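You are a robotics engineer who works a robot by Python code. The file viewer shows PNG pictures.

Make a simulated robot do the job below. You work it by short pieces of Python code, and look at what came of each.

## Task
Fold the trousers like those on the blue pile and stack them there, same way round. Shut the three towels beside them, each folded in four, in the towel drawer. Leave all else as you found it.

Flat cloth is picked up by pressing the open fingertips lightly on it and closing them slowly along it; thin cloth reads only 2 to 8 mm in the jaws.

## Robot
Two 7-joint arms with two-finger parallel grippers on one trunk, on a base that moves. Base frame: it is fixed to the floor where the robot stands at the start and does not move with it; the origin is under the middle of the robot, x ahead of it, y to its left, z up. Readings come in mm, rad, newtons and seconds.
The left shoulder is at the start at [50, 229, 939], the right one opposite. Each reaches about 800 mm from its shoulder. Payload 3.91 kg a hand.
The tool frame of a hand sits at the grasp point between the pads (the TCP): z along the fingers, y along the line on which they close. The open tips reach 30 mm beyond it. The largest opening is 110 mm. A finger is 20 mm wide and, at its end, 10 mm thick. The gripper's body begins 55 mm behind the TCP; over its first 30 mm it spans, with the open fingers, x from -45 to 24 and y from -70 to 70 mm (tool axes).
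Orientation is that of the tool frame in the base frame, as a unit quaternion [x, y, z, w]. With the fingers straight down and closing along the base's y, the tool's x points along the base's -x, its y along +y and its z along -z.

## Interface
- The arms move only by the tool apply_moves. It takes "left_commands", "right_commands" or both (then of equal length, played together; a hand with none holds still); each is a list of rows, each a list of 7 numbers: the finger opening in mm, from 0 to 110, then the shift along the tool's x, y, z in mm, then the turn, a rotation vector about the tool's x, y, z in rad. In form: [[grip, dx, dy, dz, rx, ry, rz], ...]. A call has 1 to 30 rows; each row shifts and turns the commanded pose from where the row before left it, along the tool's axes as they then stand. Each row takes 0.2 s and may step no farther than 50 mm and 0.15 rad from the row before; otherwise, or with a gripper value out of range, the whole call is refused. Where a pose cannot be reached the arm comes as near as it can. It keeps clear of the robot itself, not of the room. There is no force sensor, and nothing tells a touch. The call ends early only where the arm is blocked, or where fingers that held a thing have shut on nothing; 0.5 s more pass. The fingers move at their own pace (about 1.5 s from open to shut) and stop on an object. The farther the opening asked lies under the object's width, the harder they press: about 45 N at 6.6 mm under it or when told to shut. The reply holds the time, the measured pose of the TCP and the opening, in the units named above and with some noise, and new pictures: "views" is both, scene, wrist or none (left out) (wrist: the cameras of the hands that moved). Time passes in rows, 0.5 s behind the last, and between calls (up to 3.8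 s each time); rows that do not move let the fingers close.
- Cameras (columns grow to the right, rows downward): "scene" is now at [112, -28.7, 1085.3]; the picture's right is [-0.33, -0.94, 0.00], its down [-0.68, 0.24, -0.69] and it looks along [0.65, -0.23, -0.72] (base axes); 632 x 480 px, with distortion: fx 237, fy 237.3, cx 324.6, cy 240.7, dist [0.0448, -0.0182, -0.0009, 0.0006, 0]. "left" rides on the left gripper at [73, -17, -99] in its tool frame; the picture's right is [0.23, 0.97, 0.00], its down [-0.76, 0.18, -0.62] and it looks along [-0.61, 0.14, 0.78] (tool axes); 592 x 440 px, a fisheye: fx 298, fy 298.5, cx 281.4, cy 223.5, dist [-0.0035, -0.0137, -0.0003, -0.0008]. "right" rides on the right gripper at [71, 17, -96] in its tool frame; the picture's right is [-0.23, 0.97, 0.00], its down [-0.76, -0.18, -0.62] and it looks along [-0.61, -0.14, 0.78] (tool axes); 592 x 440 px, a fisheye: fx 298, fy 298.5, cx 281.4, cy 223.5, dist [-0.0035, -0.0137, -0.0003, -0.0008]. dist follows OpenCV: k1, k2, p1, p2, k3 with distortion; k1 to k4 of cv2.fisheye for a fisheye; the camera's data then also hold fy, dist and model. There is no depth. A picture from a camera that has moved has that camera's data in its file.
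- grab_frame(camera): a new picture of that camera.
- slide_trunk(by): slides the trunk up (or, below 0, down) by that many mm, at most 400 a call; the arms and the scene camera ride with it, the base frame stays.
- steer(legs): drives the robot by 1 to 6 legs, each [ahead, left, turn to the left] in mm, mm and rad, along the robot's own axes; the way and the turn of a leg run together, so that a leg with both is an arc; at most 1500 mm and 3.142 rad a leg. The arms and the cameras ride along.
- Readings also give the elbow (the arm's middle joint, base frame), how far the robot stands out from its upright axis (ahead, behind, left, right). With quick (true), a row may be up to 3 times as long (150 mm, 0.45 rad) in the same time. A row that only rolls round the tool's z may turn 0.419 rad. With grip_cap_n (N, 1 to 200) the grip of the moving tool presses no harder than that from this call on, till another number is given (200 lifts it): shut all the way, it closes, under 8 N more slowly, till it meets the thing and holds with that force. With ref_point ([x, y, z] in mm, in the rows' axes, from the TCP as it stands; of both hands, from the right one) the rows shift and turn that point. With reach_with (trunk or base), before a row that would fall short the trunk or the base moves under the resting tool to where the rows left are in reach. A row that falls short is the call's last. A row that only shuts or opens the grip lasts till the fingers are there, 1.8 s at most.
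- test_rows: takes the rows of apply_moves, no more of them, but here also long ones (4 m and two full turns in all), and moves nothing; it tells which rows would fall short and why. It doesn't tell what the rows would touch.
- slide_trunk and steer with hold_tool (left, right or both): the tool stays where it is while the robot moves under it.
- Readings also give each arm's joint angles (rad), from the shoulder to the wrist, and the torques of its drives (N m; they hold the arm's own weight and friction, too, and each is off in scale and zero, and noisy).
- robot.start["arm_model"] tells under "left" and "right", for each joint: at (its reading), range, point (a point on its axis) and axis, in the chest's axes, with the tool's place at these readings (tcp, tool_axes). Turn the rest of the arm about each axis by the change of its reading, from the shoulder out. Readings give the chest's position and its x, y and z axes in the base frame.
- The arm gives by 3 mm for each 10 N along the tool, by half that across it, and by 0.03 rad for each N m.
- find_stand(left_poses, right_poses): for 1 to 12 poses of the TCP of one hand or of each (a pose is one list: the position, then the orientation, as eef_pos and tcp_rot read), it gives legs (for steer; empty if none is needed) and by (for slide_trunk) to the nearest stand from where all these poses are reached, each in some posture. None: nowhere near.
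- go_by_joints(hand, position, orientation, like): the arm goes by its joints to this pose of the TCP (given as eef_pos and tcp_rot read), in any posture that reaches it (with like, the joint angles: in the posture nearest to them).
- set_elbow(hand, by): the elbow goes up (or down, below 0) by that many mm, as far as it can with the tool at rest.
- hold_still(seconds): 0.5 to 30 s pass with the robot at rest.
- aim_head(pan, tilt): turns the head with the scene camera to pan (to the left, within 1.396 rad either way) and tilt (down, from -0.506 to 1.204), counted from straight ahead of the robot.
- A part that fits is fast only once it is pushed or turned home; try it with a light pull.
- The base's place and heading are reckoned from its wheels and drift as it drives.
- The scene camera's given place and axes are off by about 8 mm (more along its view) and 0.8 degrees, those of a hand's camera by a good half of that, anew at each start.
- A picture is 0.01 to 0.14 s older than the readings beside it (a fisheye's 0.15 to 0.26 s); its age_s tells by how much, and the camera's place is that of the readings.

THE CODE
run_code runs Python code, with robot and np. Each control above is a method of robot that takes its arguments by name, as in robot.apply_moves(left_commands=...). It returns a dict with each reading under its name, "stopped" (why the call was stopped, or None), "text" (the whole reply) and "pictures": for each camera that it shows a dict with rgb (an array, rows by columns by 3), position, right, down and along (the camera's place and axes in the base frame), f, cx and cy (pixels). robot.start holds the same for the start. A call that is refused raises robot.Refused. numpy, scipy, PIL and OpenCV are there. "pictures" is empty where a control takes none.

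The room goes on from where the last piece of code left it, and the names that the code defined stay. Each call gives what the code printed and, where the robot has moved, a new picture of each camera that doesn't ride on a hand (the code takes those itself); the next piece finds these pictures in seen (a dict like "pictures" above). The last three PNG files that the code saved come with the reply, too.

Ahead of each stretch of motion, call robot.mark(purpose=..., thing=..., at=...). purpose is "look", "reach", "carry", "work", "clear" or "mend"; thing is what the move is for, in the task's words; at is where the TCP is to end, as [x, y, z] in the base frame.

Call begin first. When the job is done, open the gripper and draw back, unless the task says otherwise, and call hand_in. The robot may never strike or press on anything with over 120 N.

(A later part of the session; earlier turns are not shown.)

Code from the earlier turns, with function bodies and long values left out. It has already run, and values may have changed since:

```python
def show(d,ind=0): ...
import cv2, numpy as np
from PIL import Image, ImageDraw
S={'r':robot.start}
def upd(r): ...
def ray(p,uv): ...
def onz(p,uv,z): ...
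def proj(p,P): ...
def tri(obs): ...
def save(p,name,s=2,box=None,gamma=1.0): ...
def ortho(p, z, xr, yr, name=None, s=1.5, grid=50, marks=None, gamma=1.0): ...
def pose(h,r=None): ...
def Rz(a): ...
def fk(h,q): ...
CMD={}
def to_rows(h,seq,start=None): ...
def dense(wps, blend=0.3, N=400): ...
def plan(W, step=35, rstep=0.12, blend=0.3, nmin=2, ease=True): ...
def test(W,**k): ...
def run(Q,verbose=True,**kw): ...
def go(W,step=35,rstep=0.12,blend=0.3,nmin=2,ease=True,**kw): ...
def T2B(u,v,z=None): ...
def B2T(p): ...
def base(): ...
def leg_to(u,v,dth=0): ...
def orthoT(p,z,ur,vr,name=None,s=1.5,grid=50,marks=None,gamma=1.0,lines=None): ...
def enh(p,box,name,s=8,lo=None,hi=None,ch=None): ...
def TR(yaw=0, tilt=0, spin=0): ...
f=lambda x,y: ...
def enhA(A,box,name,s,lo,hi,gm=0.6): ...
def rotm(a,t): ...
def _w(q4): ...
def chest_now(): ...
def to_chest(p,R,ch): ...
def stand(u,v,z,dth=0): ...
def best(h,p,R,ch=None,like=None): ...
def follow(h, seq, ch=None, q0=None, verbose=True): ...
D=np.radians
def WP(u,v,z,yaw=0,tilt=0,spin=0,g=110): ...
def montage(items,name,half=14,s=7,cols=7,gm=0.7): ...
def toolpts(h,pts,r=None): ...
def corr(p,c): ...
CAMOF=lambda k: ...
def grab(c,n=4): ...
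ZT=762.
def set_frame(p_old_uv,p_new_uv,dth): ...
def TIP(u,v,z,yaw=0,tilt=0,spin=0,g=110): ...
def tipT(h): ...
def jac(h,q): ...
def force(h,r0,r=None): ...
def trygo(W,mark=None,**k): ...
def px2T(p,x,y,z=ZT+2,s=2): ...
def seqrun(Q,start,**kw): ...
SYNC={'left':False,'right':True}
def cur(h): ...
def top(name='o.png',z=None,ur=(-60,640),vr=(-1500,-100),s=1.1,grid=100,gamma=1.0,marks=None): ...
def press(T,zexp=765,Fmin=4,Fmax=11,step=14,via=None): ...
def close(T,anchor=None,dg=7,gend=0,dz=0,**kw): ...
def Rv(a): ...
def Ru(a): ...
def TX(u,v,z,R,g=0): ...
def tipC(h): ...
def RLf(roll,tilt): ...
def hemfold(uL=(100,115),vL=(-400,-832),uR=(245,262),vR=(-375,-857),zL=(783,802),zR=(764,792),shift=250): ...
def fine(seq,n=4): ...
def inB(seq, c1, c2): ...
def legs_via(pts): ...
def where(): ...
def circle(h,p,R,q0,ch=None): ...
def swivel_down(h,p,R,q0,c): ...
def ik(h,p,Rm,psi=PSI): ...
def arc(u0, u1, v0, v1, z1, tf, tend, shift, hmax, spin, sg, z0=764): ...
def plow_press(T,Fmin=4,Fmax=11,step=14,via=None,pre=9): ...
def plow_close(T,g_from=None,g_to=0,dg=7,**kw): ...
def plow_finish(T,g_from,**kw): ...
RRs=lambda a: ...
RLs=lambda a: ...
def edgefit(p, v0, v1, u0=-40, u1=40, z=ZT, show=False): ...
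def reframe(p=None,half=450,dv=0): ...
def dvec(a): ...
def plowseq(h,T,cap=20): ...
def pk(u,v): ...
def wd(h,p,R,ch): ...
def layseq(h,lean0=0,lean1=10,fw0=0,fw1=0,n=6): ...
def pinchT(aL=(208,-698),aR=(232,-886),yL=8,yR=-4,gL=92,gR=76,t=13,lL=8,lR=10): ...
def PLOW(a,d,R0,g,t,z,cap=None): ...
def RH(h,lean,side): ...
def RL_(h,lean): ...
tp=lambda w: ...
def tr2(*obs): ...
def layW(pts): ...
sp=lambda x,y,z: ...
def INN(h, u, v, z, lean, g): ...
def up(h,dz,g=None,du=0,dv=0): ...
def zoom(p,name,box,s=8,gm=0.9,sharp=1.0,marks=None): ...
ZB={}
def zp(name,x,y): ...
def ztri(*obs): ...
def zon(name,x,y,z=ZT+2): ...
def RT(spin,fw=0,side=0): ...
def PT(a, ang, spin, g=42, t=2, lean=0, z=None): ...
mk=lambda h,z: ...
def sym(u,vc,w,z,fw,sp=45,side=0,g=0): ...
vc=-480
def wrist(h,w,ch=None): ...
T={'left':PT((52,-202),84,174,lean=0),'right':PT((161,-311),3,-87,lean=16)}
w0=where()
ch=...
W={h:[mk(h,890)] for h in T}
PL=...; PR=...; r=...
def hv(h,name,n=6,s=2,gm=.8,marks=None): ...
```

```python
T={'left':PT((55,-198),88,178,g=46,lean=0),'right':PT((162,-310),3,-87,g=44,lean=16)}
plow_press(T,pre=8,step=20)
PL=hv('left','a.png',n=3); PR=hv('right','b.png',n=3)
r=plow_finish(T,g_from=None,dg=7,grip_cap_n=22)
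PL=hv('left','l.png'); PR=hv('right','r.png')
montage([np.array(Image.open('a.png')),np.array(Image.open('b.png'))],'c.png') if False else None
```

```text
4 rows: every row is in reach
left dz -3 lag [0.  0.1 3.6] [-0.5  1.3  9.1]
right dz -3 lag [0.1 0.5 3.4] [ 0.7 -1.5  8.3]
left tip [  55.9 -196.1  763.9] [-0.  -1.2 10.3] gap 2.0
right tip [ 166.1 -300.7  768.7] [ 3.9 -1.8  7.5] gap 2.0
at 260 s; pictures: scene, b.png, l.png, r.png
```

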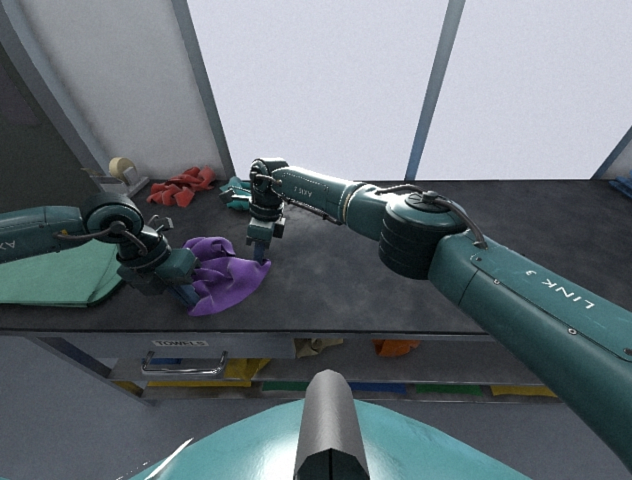

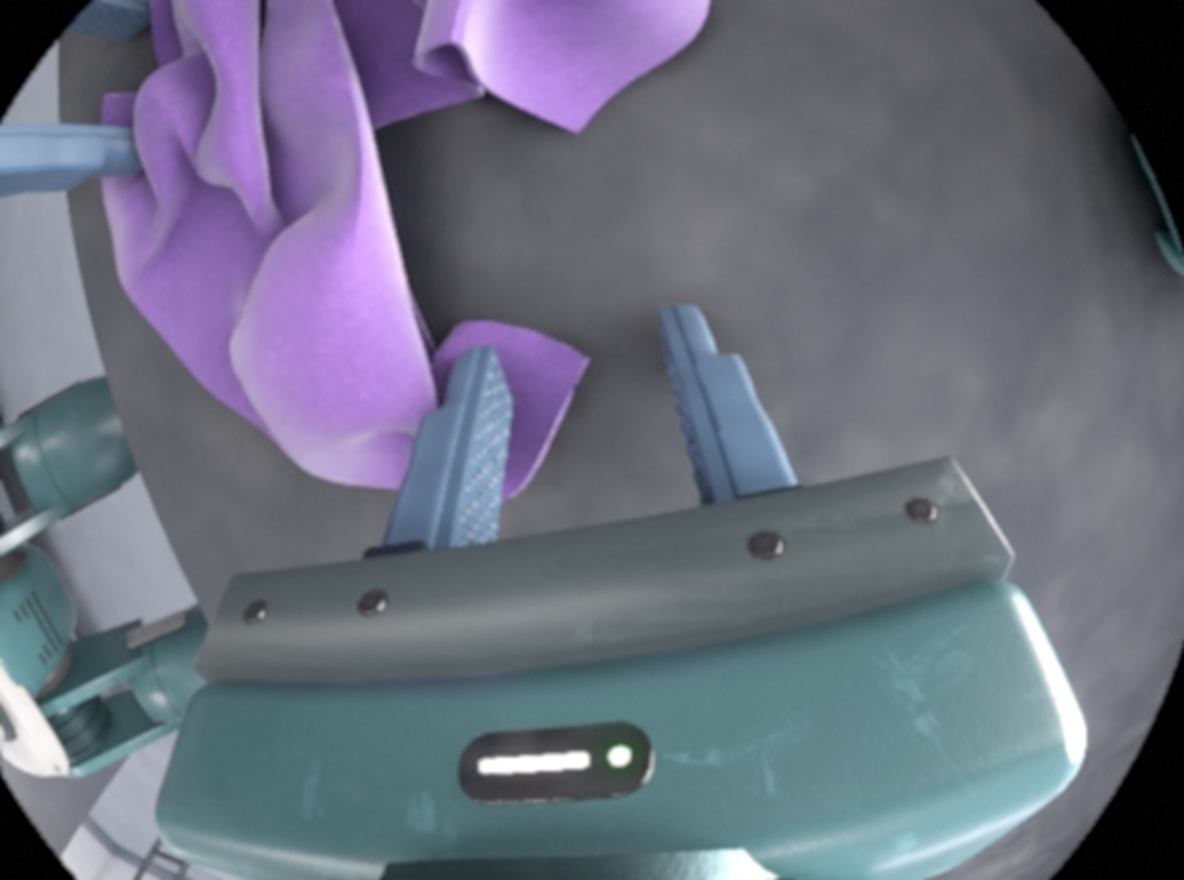

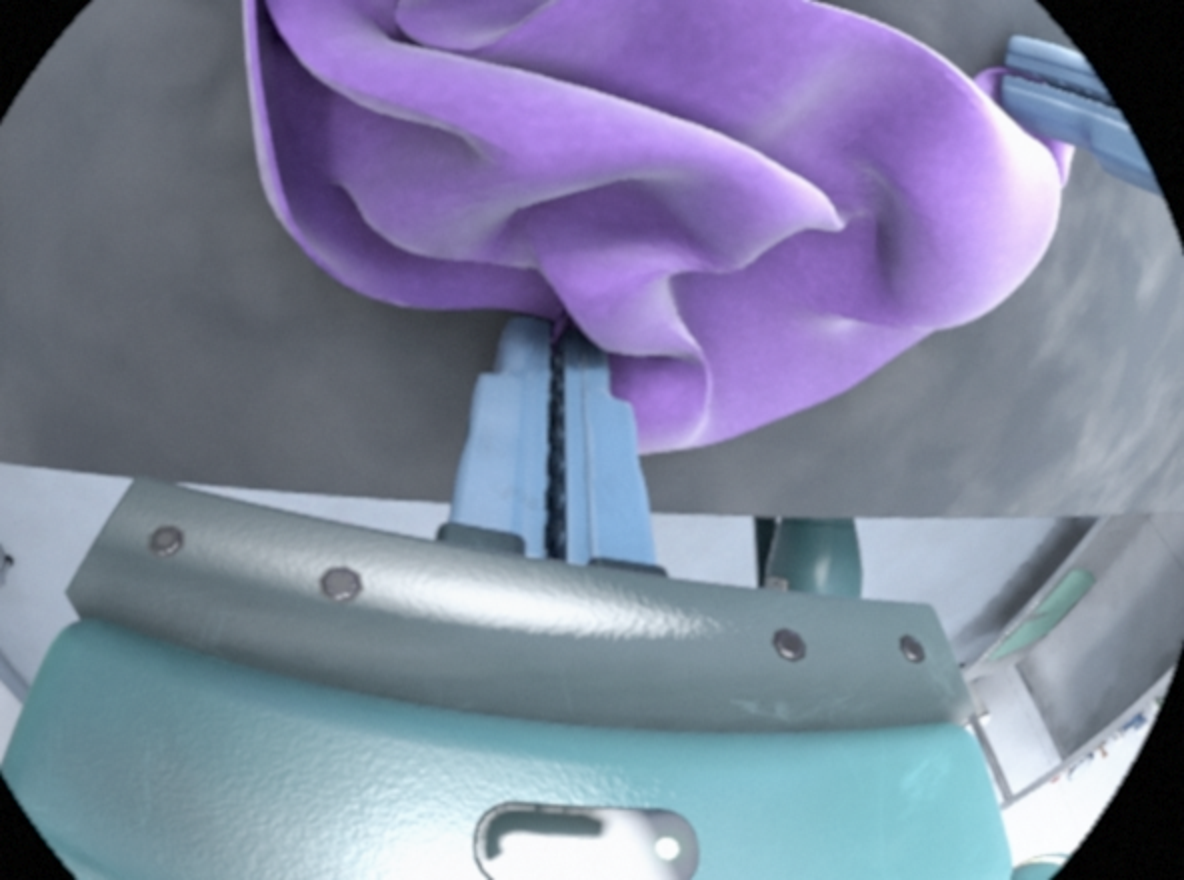

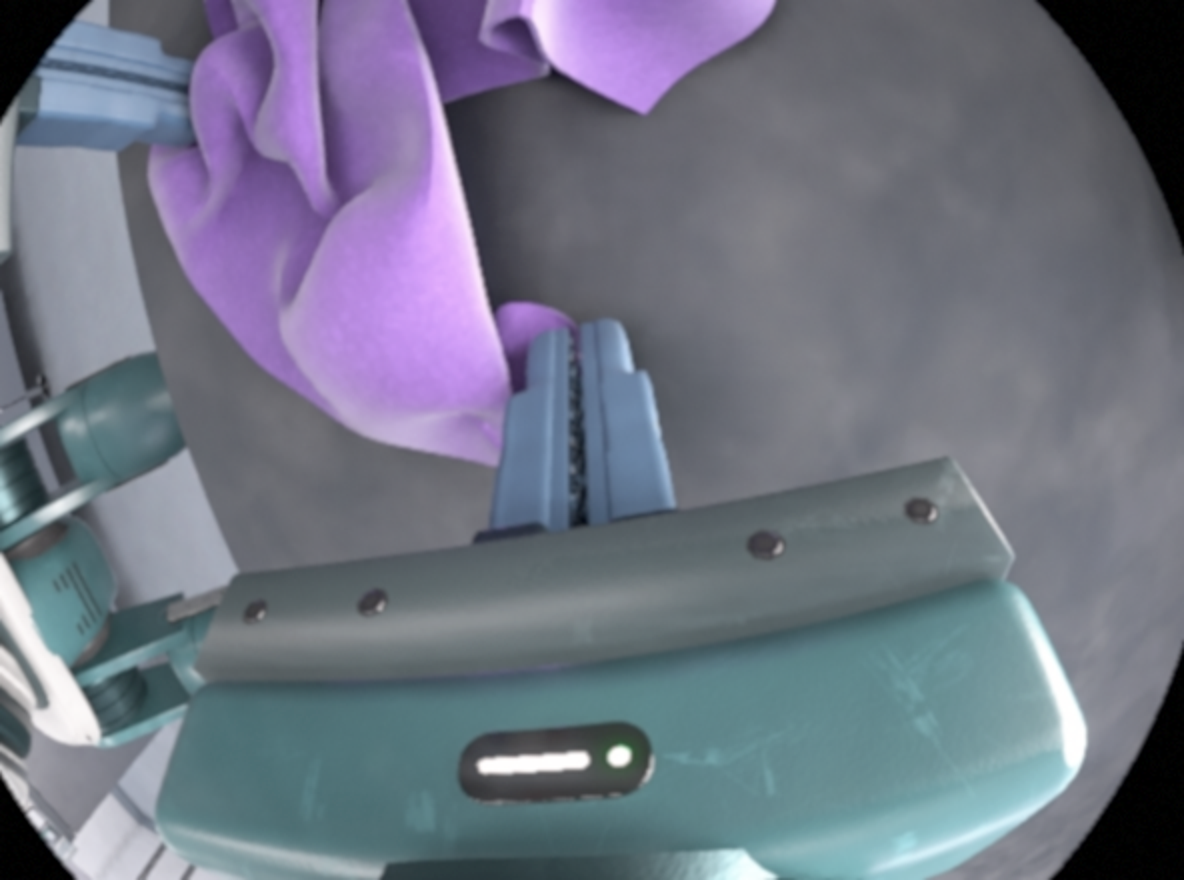

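```python
robot.mark(purpose='work',thing='purple towel',at=[float(x) for x in T2B(40,-350,1090)])
r=upd(robot.slide_trunk(by=135)); print(r['stopped'],r['left_finger_gap'],r['right_finger_gap'])
for h in T: CMD[h]=pose(h); SYNC[h]=True
vc=-490
W={'left':[TX(70,-240,980,RT(195,3,-3),0),sym(50,vc,250,1075,5,side=8)['left']],'right':[TX(115,-440,980,RT(-145,3,12),0),sym(50,vc,250,1075,5,side=8)['right']]}
r=trygo(W,step=35,rstep=0.14)
P=grab('scene',6); save(P,'s.png',2); PL=hv('left','l.png'); PR=hv('right','r.png')
```

```text
None 2.0 2.0
18 rows: every row is in reach
left pos [ 600.4 -372.5 1106.1] err [0.7 0.3 1.5] rot err 0.010 gap 2.0 q [1.951, 0.721, -1.621, 2.021, -1.264, 1.468, 2.07]
right pos [ 553.  -625.8 1106.5] err [-1.5  1.4  1.9] rot err 0.006 gap 2.0 q [1.894, 0.862, -1.546, 2.084, -1.297, 1.538, 2.033]
at 267 s; pictures: scene, s.png, l.png, r.png
```

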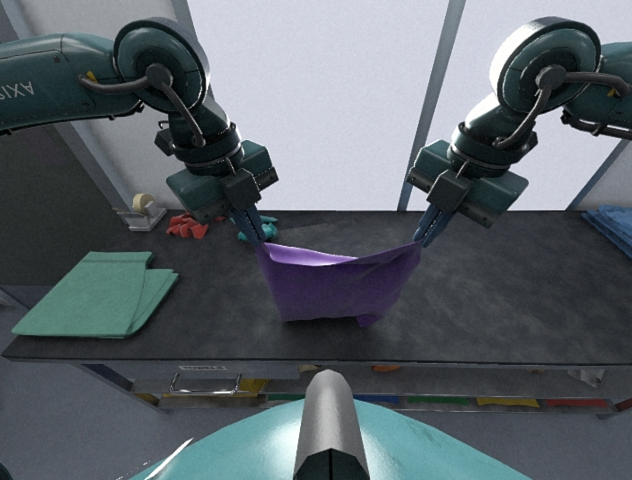

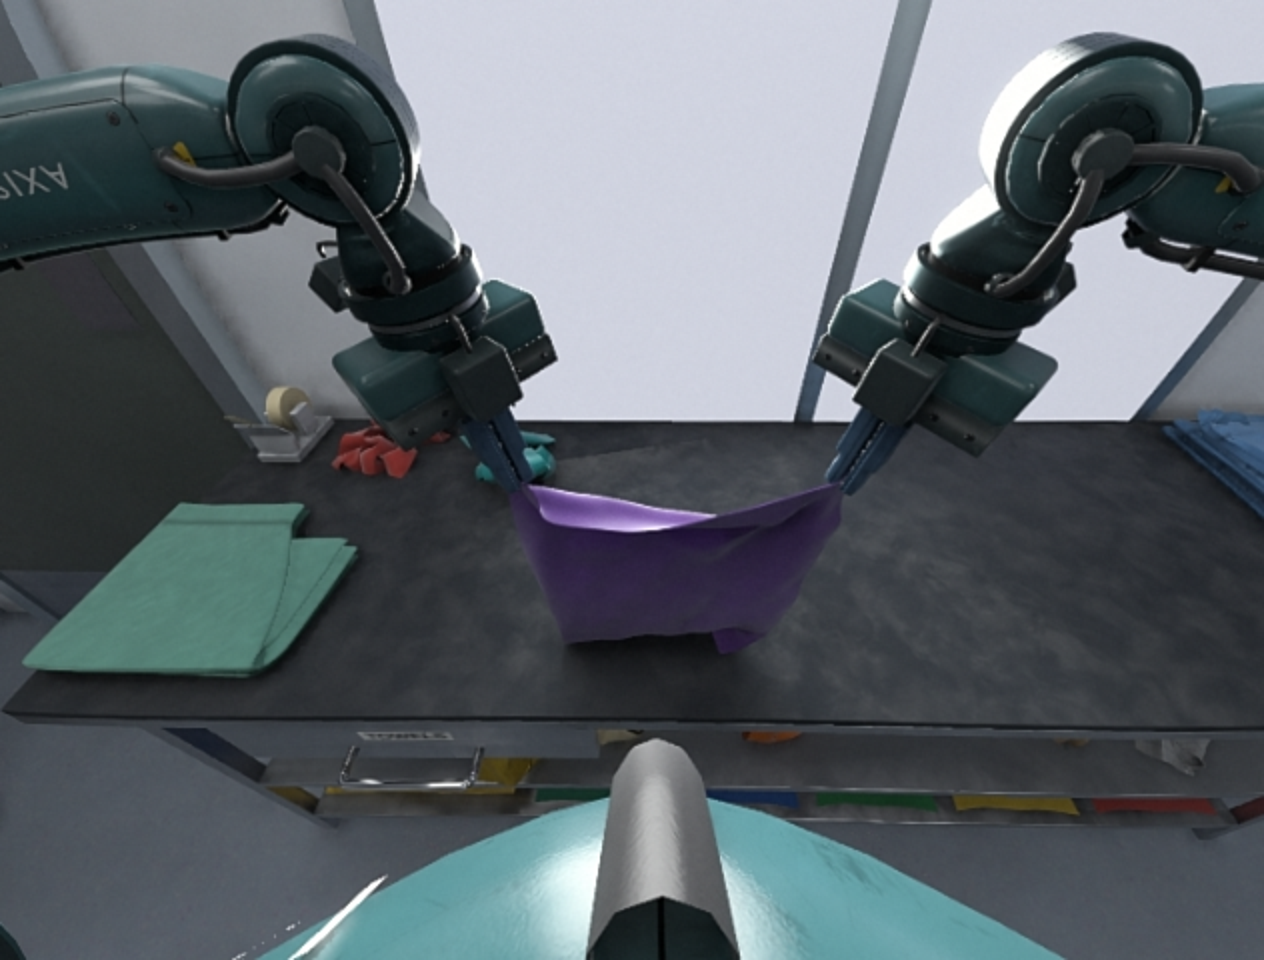

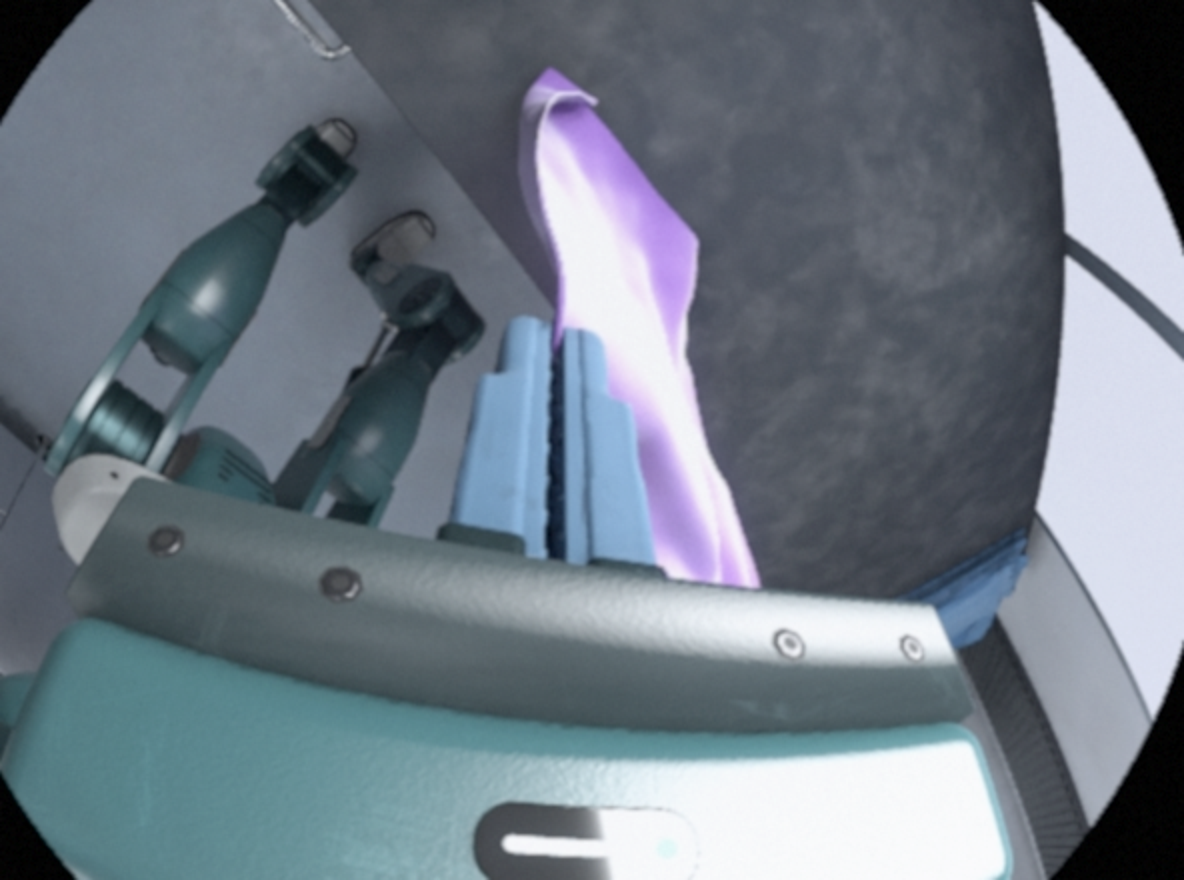

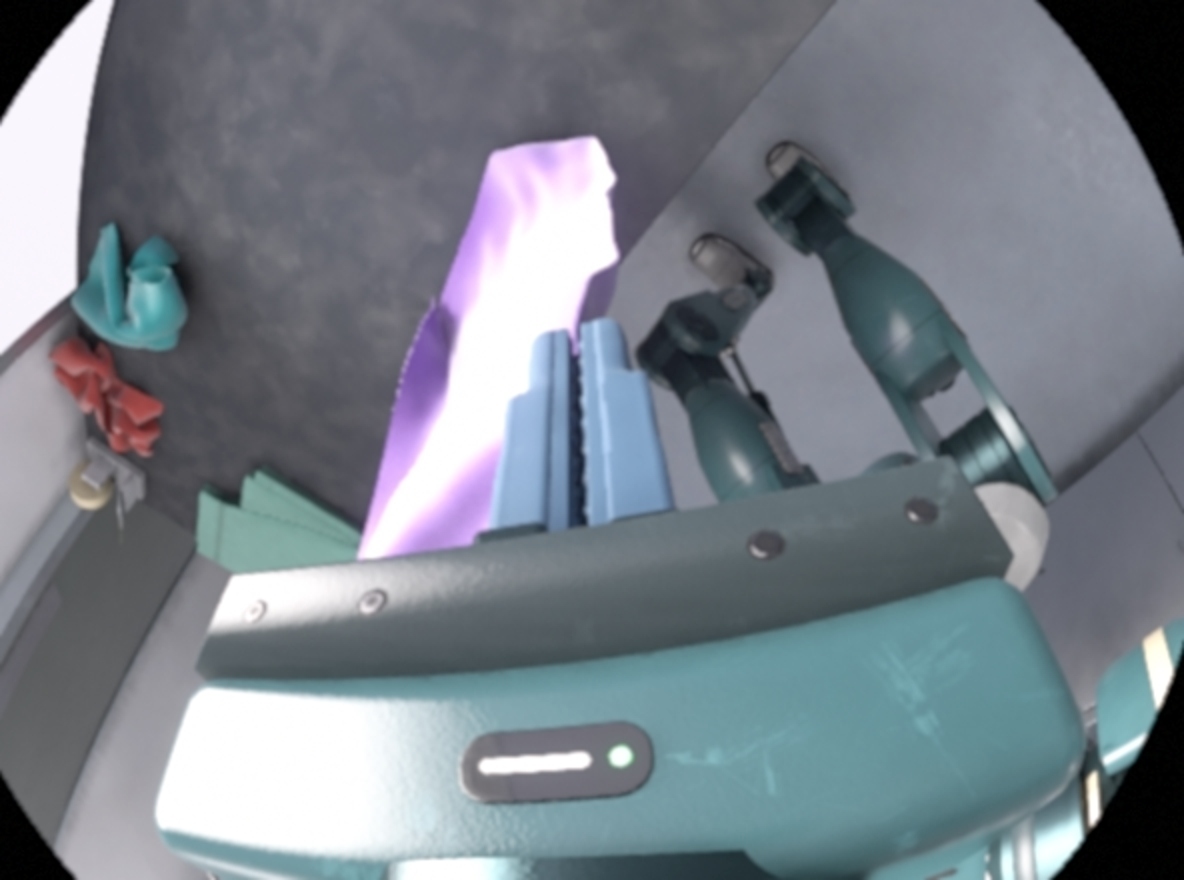

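```python
zoom(P,'a.png',(240,225,440,340),6,gm=0.6)
ZB['s.png']=(P,(0,0),2)
def onu(name,x,y,u):
    p,uv=zp(name,x,y); d=ray(p,uv)[0]; o=np.array(p['position']); o_=B2T(o); d_=B2T(o+d)-o_
    return (o_+d_*(u-o_[0])/d_[0]).round(1)
print([onu('s.png',x,y,50).tolist() for x,y in [(525,485),(620,500),(700,513),(770,503),(838,483),(567,644),(650,635),(722,654),(765,636)]])
print('left bottom',ztri(('s.png',567,644),('l.png',550,67)))
print(tipC('left'),tipC('right'))
```

```text
[[50.0, -370.3, 1073.7], [50.0, -443.5, 1057.9], [50.0, -508.3, 1043.5], [50.0, -563.2, 1055.5], [50.0, -610.9, 1077.5], [50.0, -373.5, 831.4], [50.0, -466.5, 851.9], [50.0, -548.4, 812.3], [50.0, -590.9, 852.7]]
left bottom (array([ 105.6, -356. ,  733.2]), [[0.9, -0.6], [-1.8, -0.7]])
[  50.4 -364.7 1076.5] [  48.5 -613.8 1076.9]
at 267 s; pictures: a.png
```

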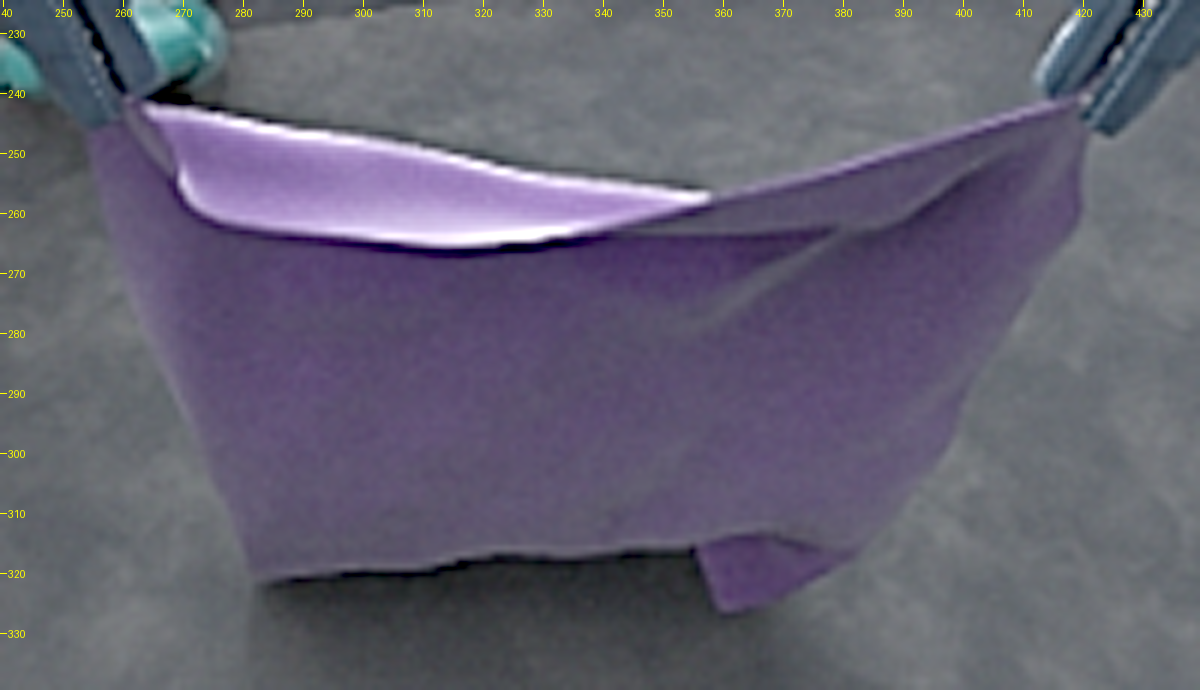

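```python
W={h:[sym(20,vc,266,1090,3,side=8)[h],sym(-28,vc,274,1065,0,side=8)[h]] for h in T}
r0=S['r']
r=trygo(W,step=30)
P=grab('scene',6); zoom(P,'a.png',(200,220,480,420),4,gm=0.6); PL=hv('left','l.png',gm=1); PR=hv('right','r.png',gm=1)
```

```text
4 rows: every row is in reach
left pos [ 526.3 -348.6 1095. ] err [-1.3 -0.8  0.3] rot err 0.013 gap 2.0 q [1.963, 0.82, -1.59, 2.269, -1.183, 1.459, 2.234]
right pos [ 478.7 -625.3 1094.9] err [0.6 0.5 0.2] rot err 0.004 gap 2.0 q [1.918, 0.974, -1.539, 2.3, -1.182, 1.539, 2.147]
at 269 s; pictures: scene, a.png, l.png, r.png
```

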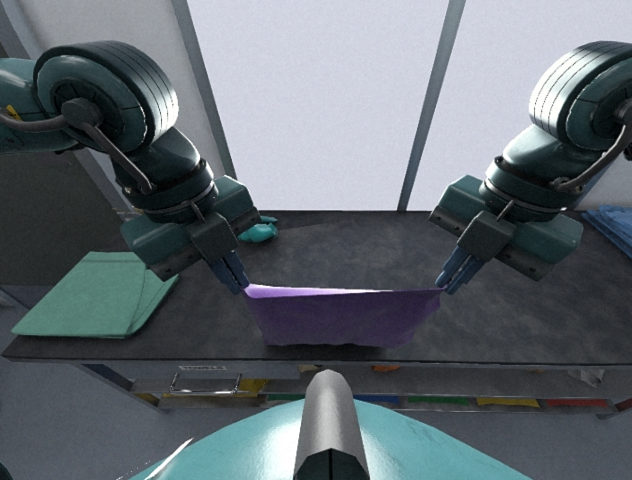

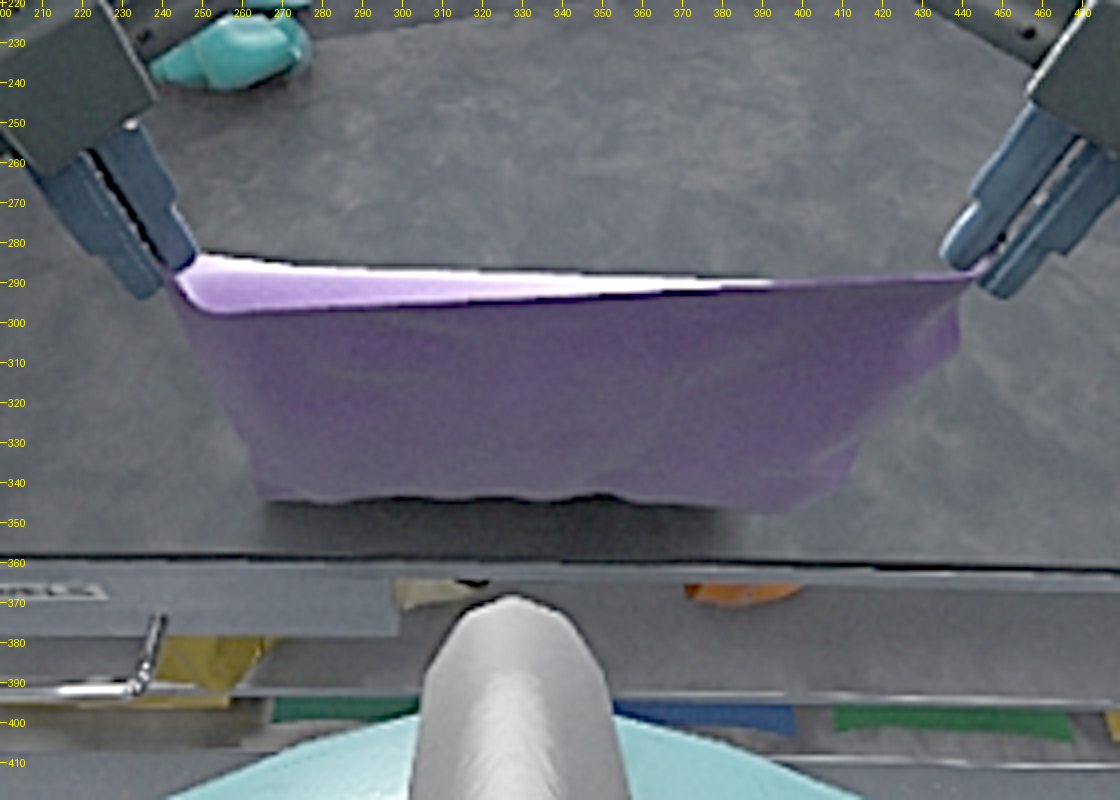

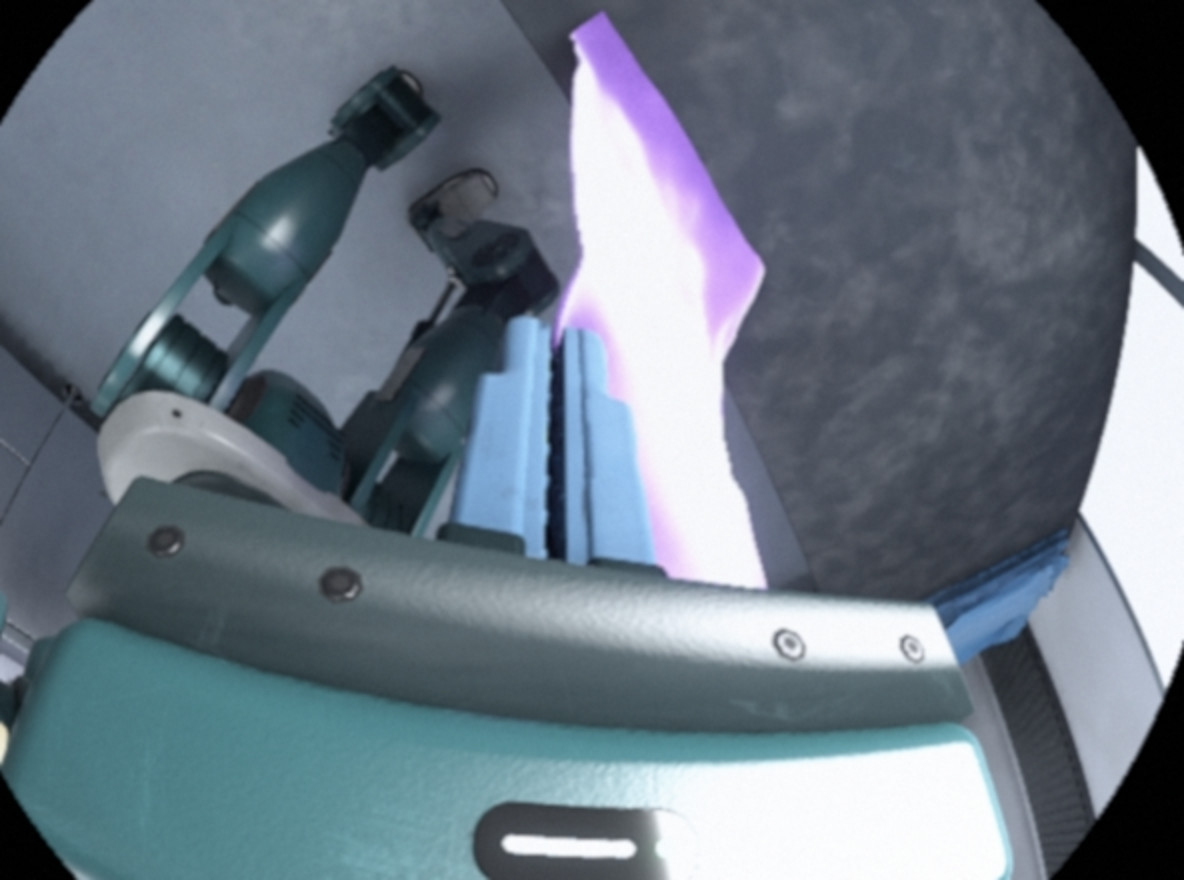

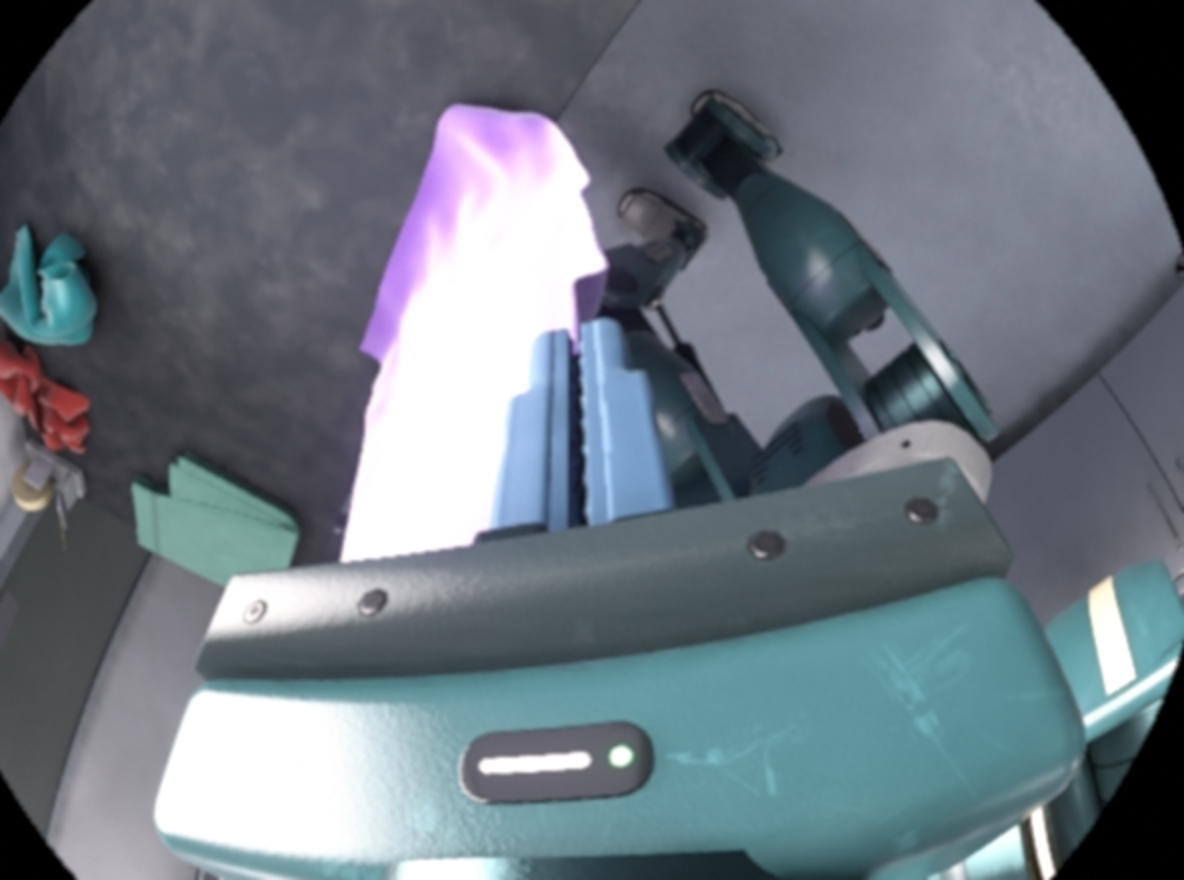

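```python
print('bottom left',ztri(('l.png',603,12),('r.png',362,350)),zon('l.png',603,12),zon('r.png',362,350))
print('bottom right',ztri(('l.png',765,268),('r.png',450,105)),zon('l.png',765,268),zon('r.png',450,105))
print('touch',zon('a.png',262,497),zon('a.png',500,497),zon('a.png',780,513),zon('a.png',845,478))
zoom(PL,'b.png',(260,0,420,300),4,gm=2.2); zoom(PR,'c.png',(150,40,330,290),4,gm=2.2)
```

```text
bottom left (array([  50.8, -325.5,  756.4]), [[-2.5, 1.3], [-1.9, -0.7]]) [  54.  -324.5  764. ] [  46.4 -332.6  764. ]
bottom right (array([  72.4, -575.5,  757.4]), [[-2.4, 1.0], [-2.8, -1.1]]) [  75.9 -571.1  764. ] [  67.1 -577.8  764. ]
touch [  30.5 -325.7  764. ] [  31.5 -466.3  764. ] [  24.7 -629.1  764. ] [  46.  -671.9  764. ]
at 269 s; pictures: b.png, c.png
```

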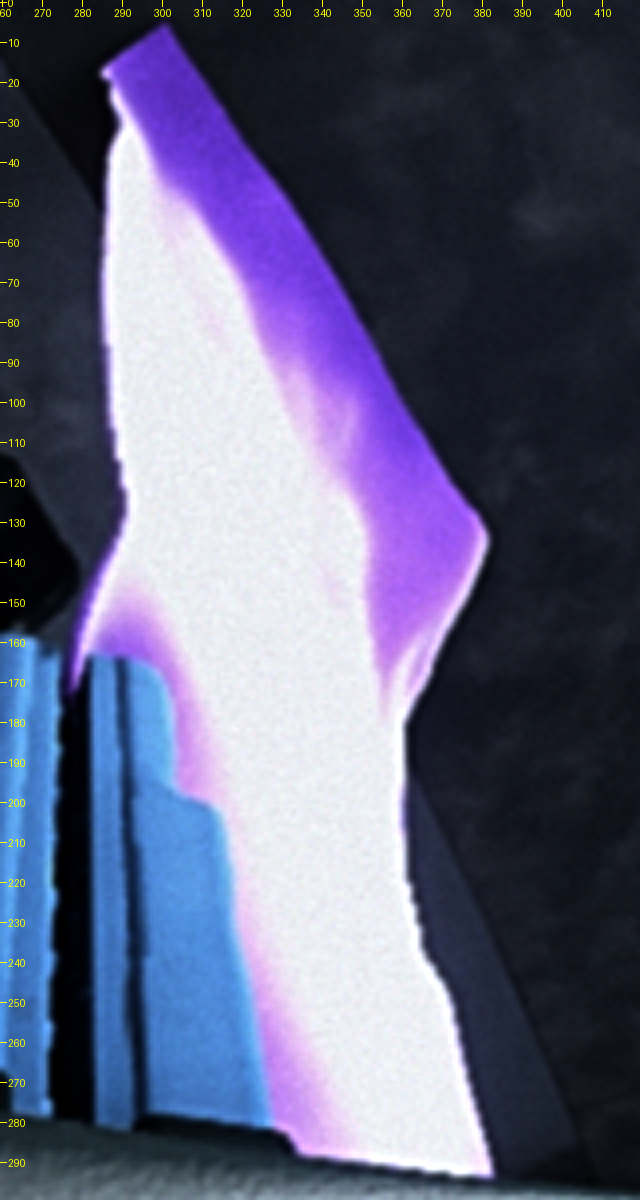

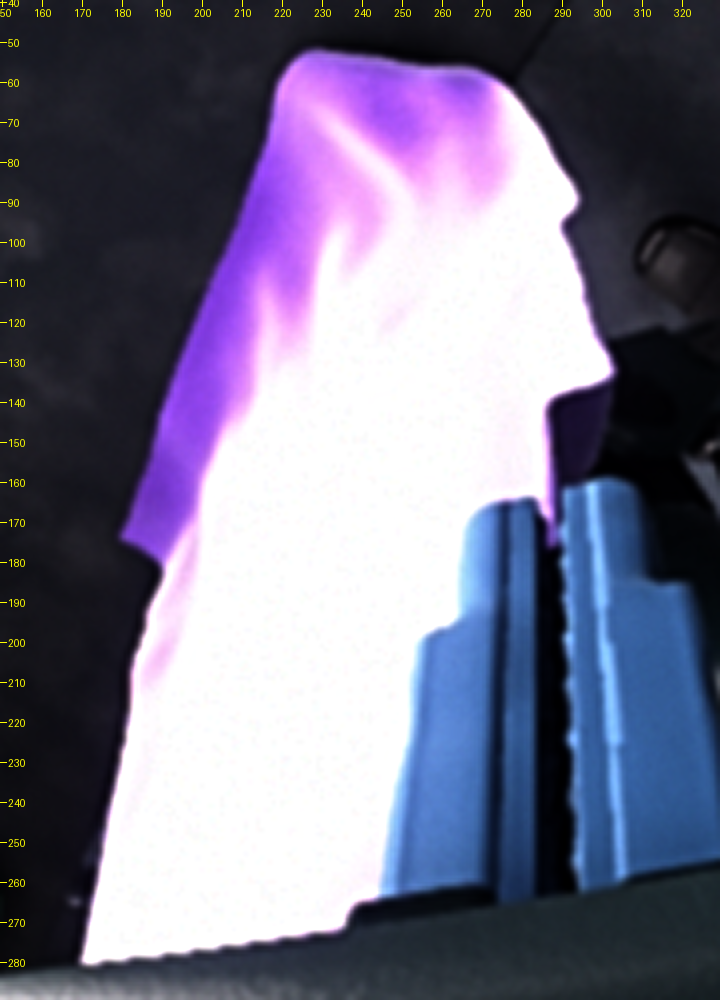

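```python
r=upd(robot.slide_trunk(by=65)); print(r['stopped'],r['left_finger_gap'],r['right_finger_gap'])
for h in T: CMD[h]=pose(h)
print(where(),tipC('left'),tipC('right'))
P=grab('scene',6); zoom(P,'a.png',(200,250,480,420),4,gm=0.6); PL=hv('left','l.png',gm=1.3); PR=hv('right','r.png',gm=1.3)
```

```text
None 2.0 2.0
[-3.4190e+02 -4.7160e+02  3.0000e-01  1.2449e+03] [ -28.5 -354.5 1129.6] [ -28.  -626.8 1129.8]
at 271 s; pictures: scene, a.png, l.png, r.png
```

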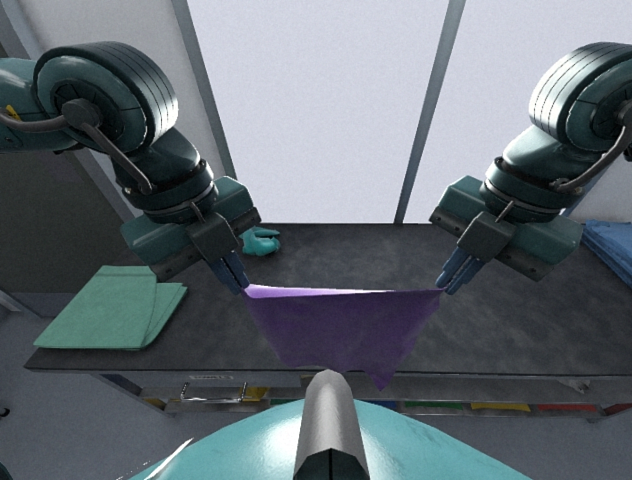

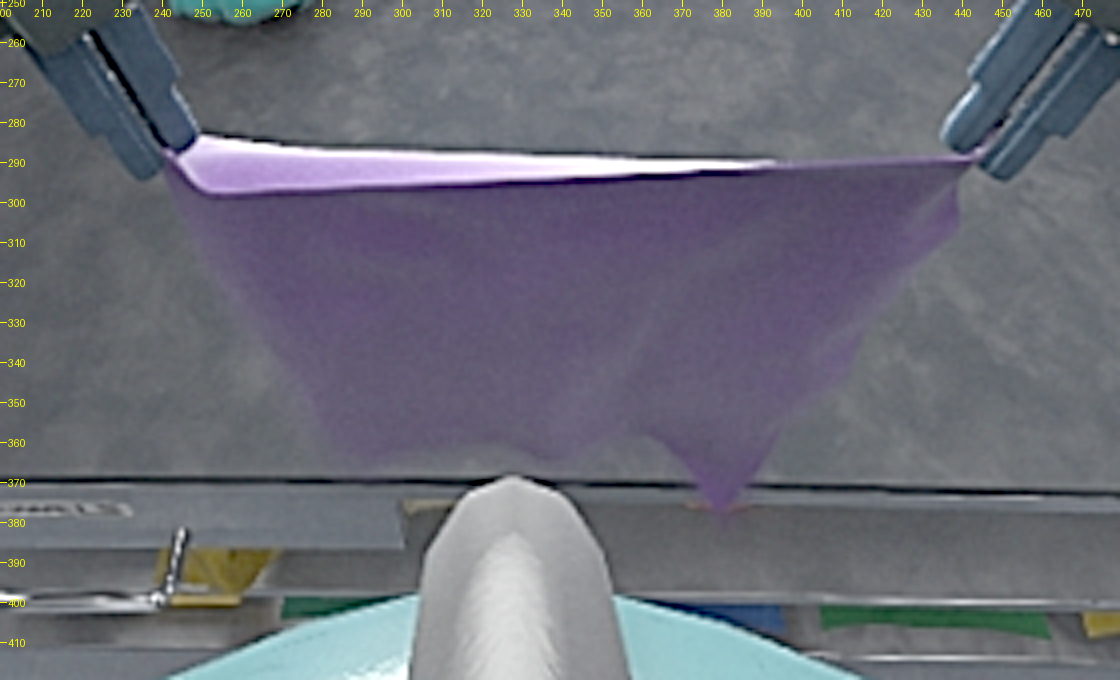

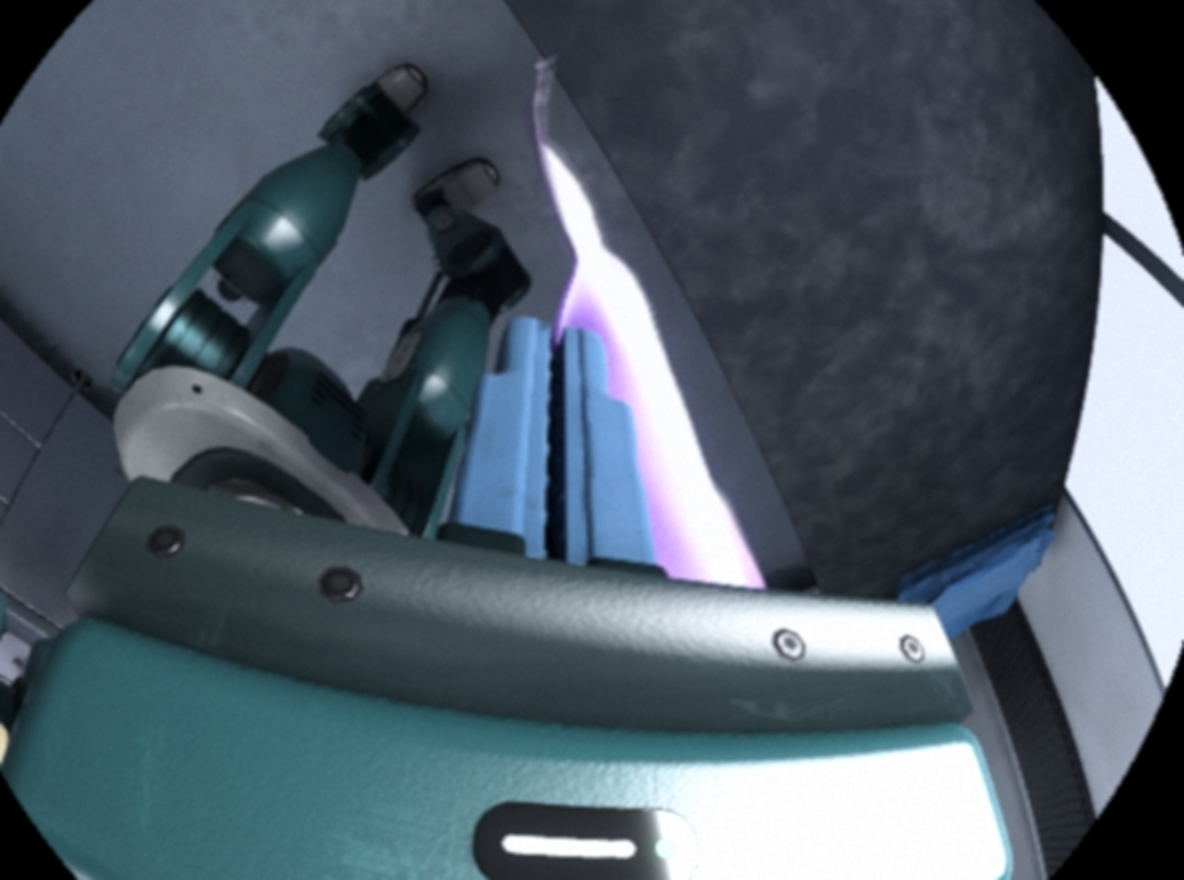

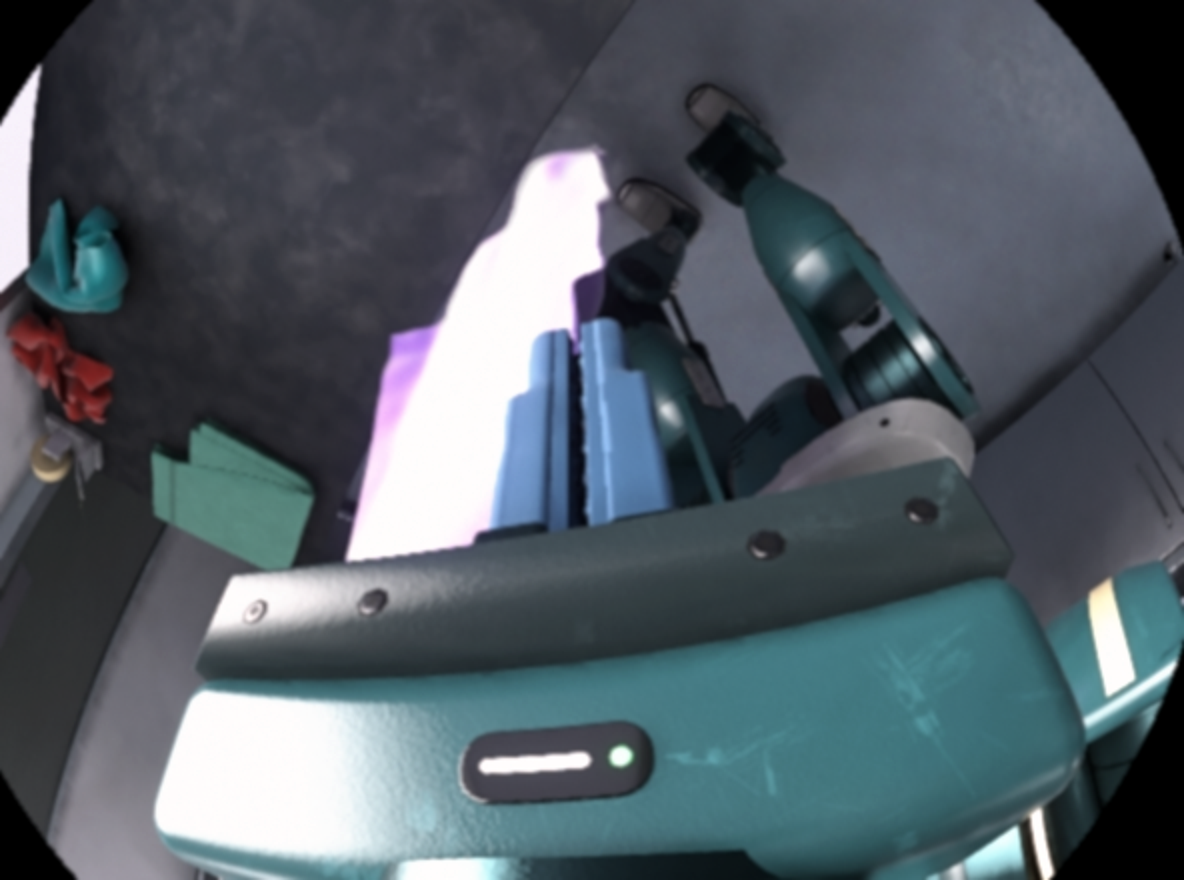

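```python
print('BL',ztri(('a.png',340,470),('r.png',393,333),('l.png',548,58)),'BR',ztri(('a.png',722,515),('r.png',600,150)))
path=[sym(-28,vc,276,960,0,side=8),sym(-10,vc,276,885,0,side=8),sym(130,vc,276,868,4,side=6),sym(262,vc,276,905,10,side=5)]
W={h:[p[h] for p in path] for h in T}
r=trygo(W,step=32)
P=top('o.png',ur=(-60,360),vr=(-740,-240),s=2,grid=50,gamma=0.7); save(P,'s.png',2); PL=hv('left','l.png',gm=1); PR=hv('right','r.png',gm=1)
```

```text
BL (array([  10. , -351. ,  786.6]), [[-7.7, -6.7], [10.9, -2.6], [6.1, 3.2]]) BR (array([ -40. , -593.2,  814. ]), [[2.8, 2.8], [-4.8, 1.1]])
17 rows: every row is in reach
left pos [ 806.2 -399.1  935.8] err [-1.7 -0.9  1.4] rot err 0.008 gap 2.0 q [1.475, 0.353, -1.827, 1.11, -1.576, 1.087, 1.553]
right pos [ 758.9 -672.6  935.5] err [0.3 2.5 1.1] rot err 0.007 gap 2.0 q [1.443, 0.469, -1.761, 1.166, -1.625, 1.107, 1.506]
at 278 s; pictures: scene, s.png, l.png, r.png
```

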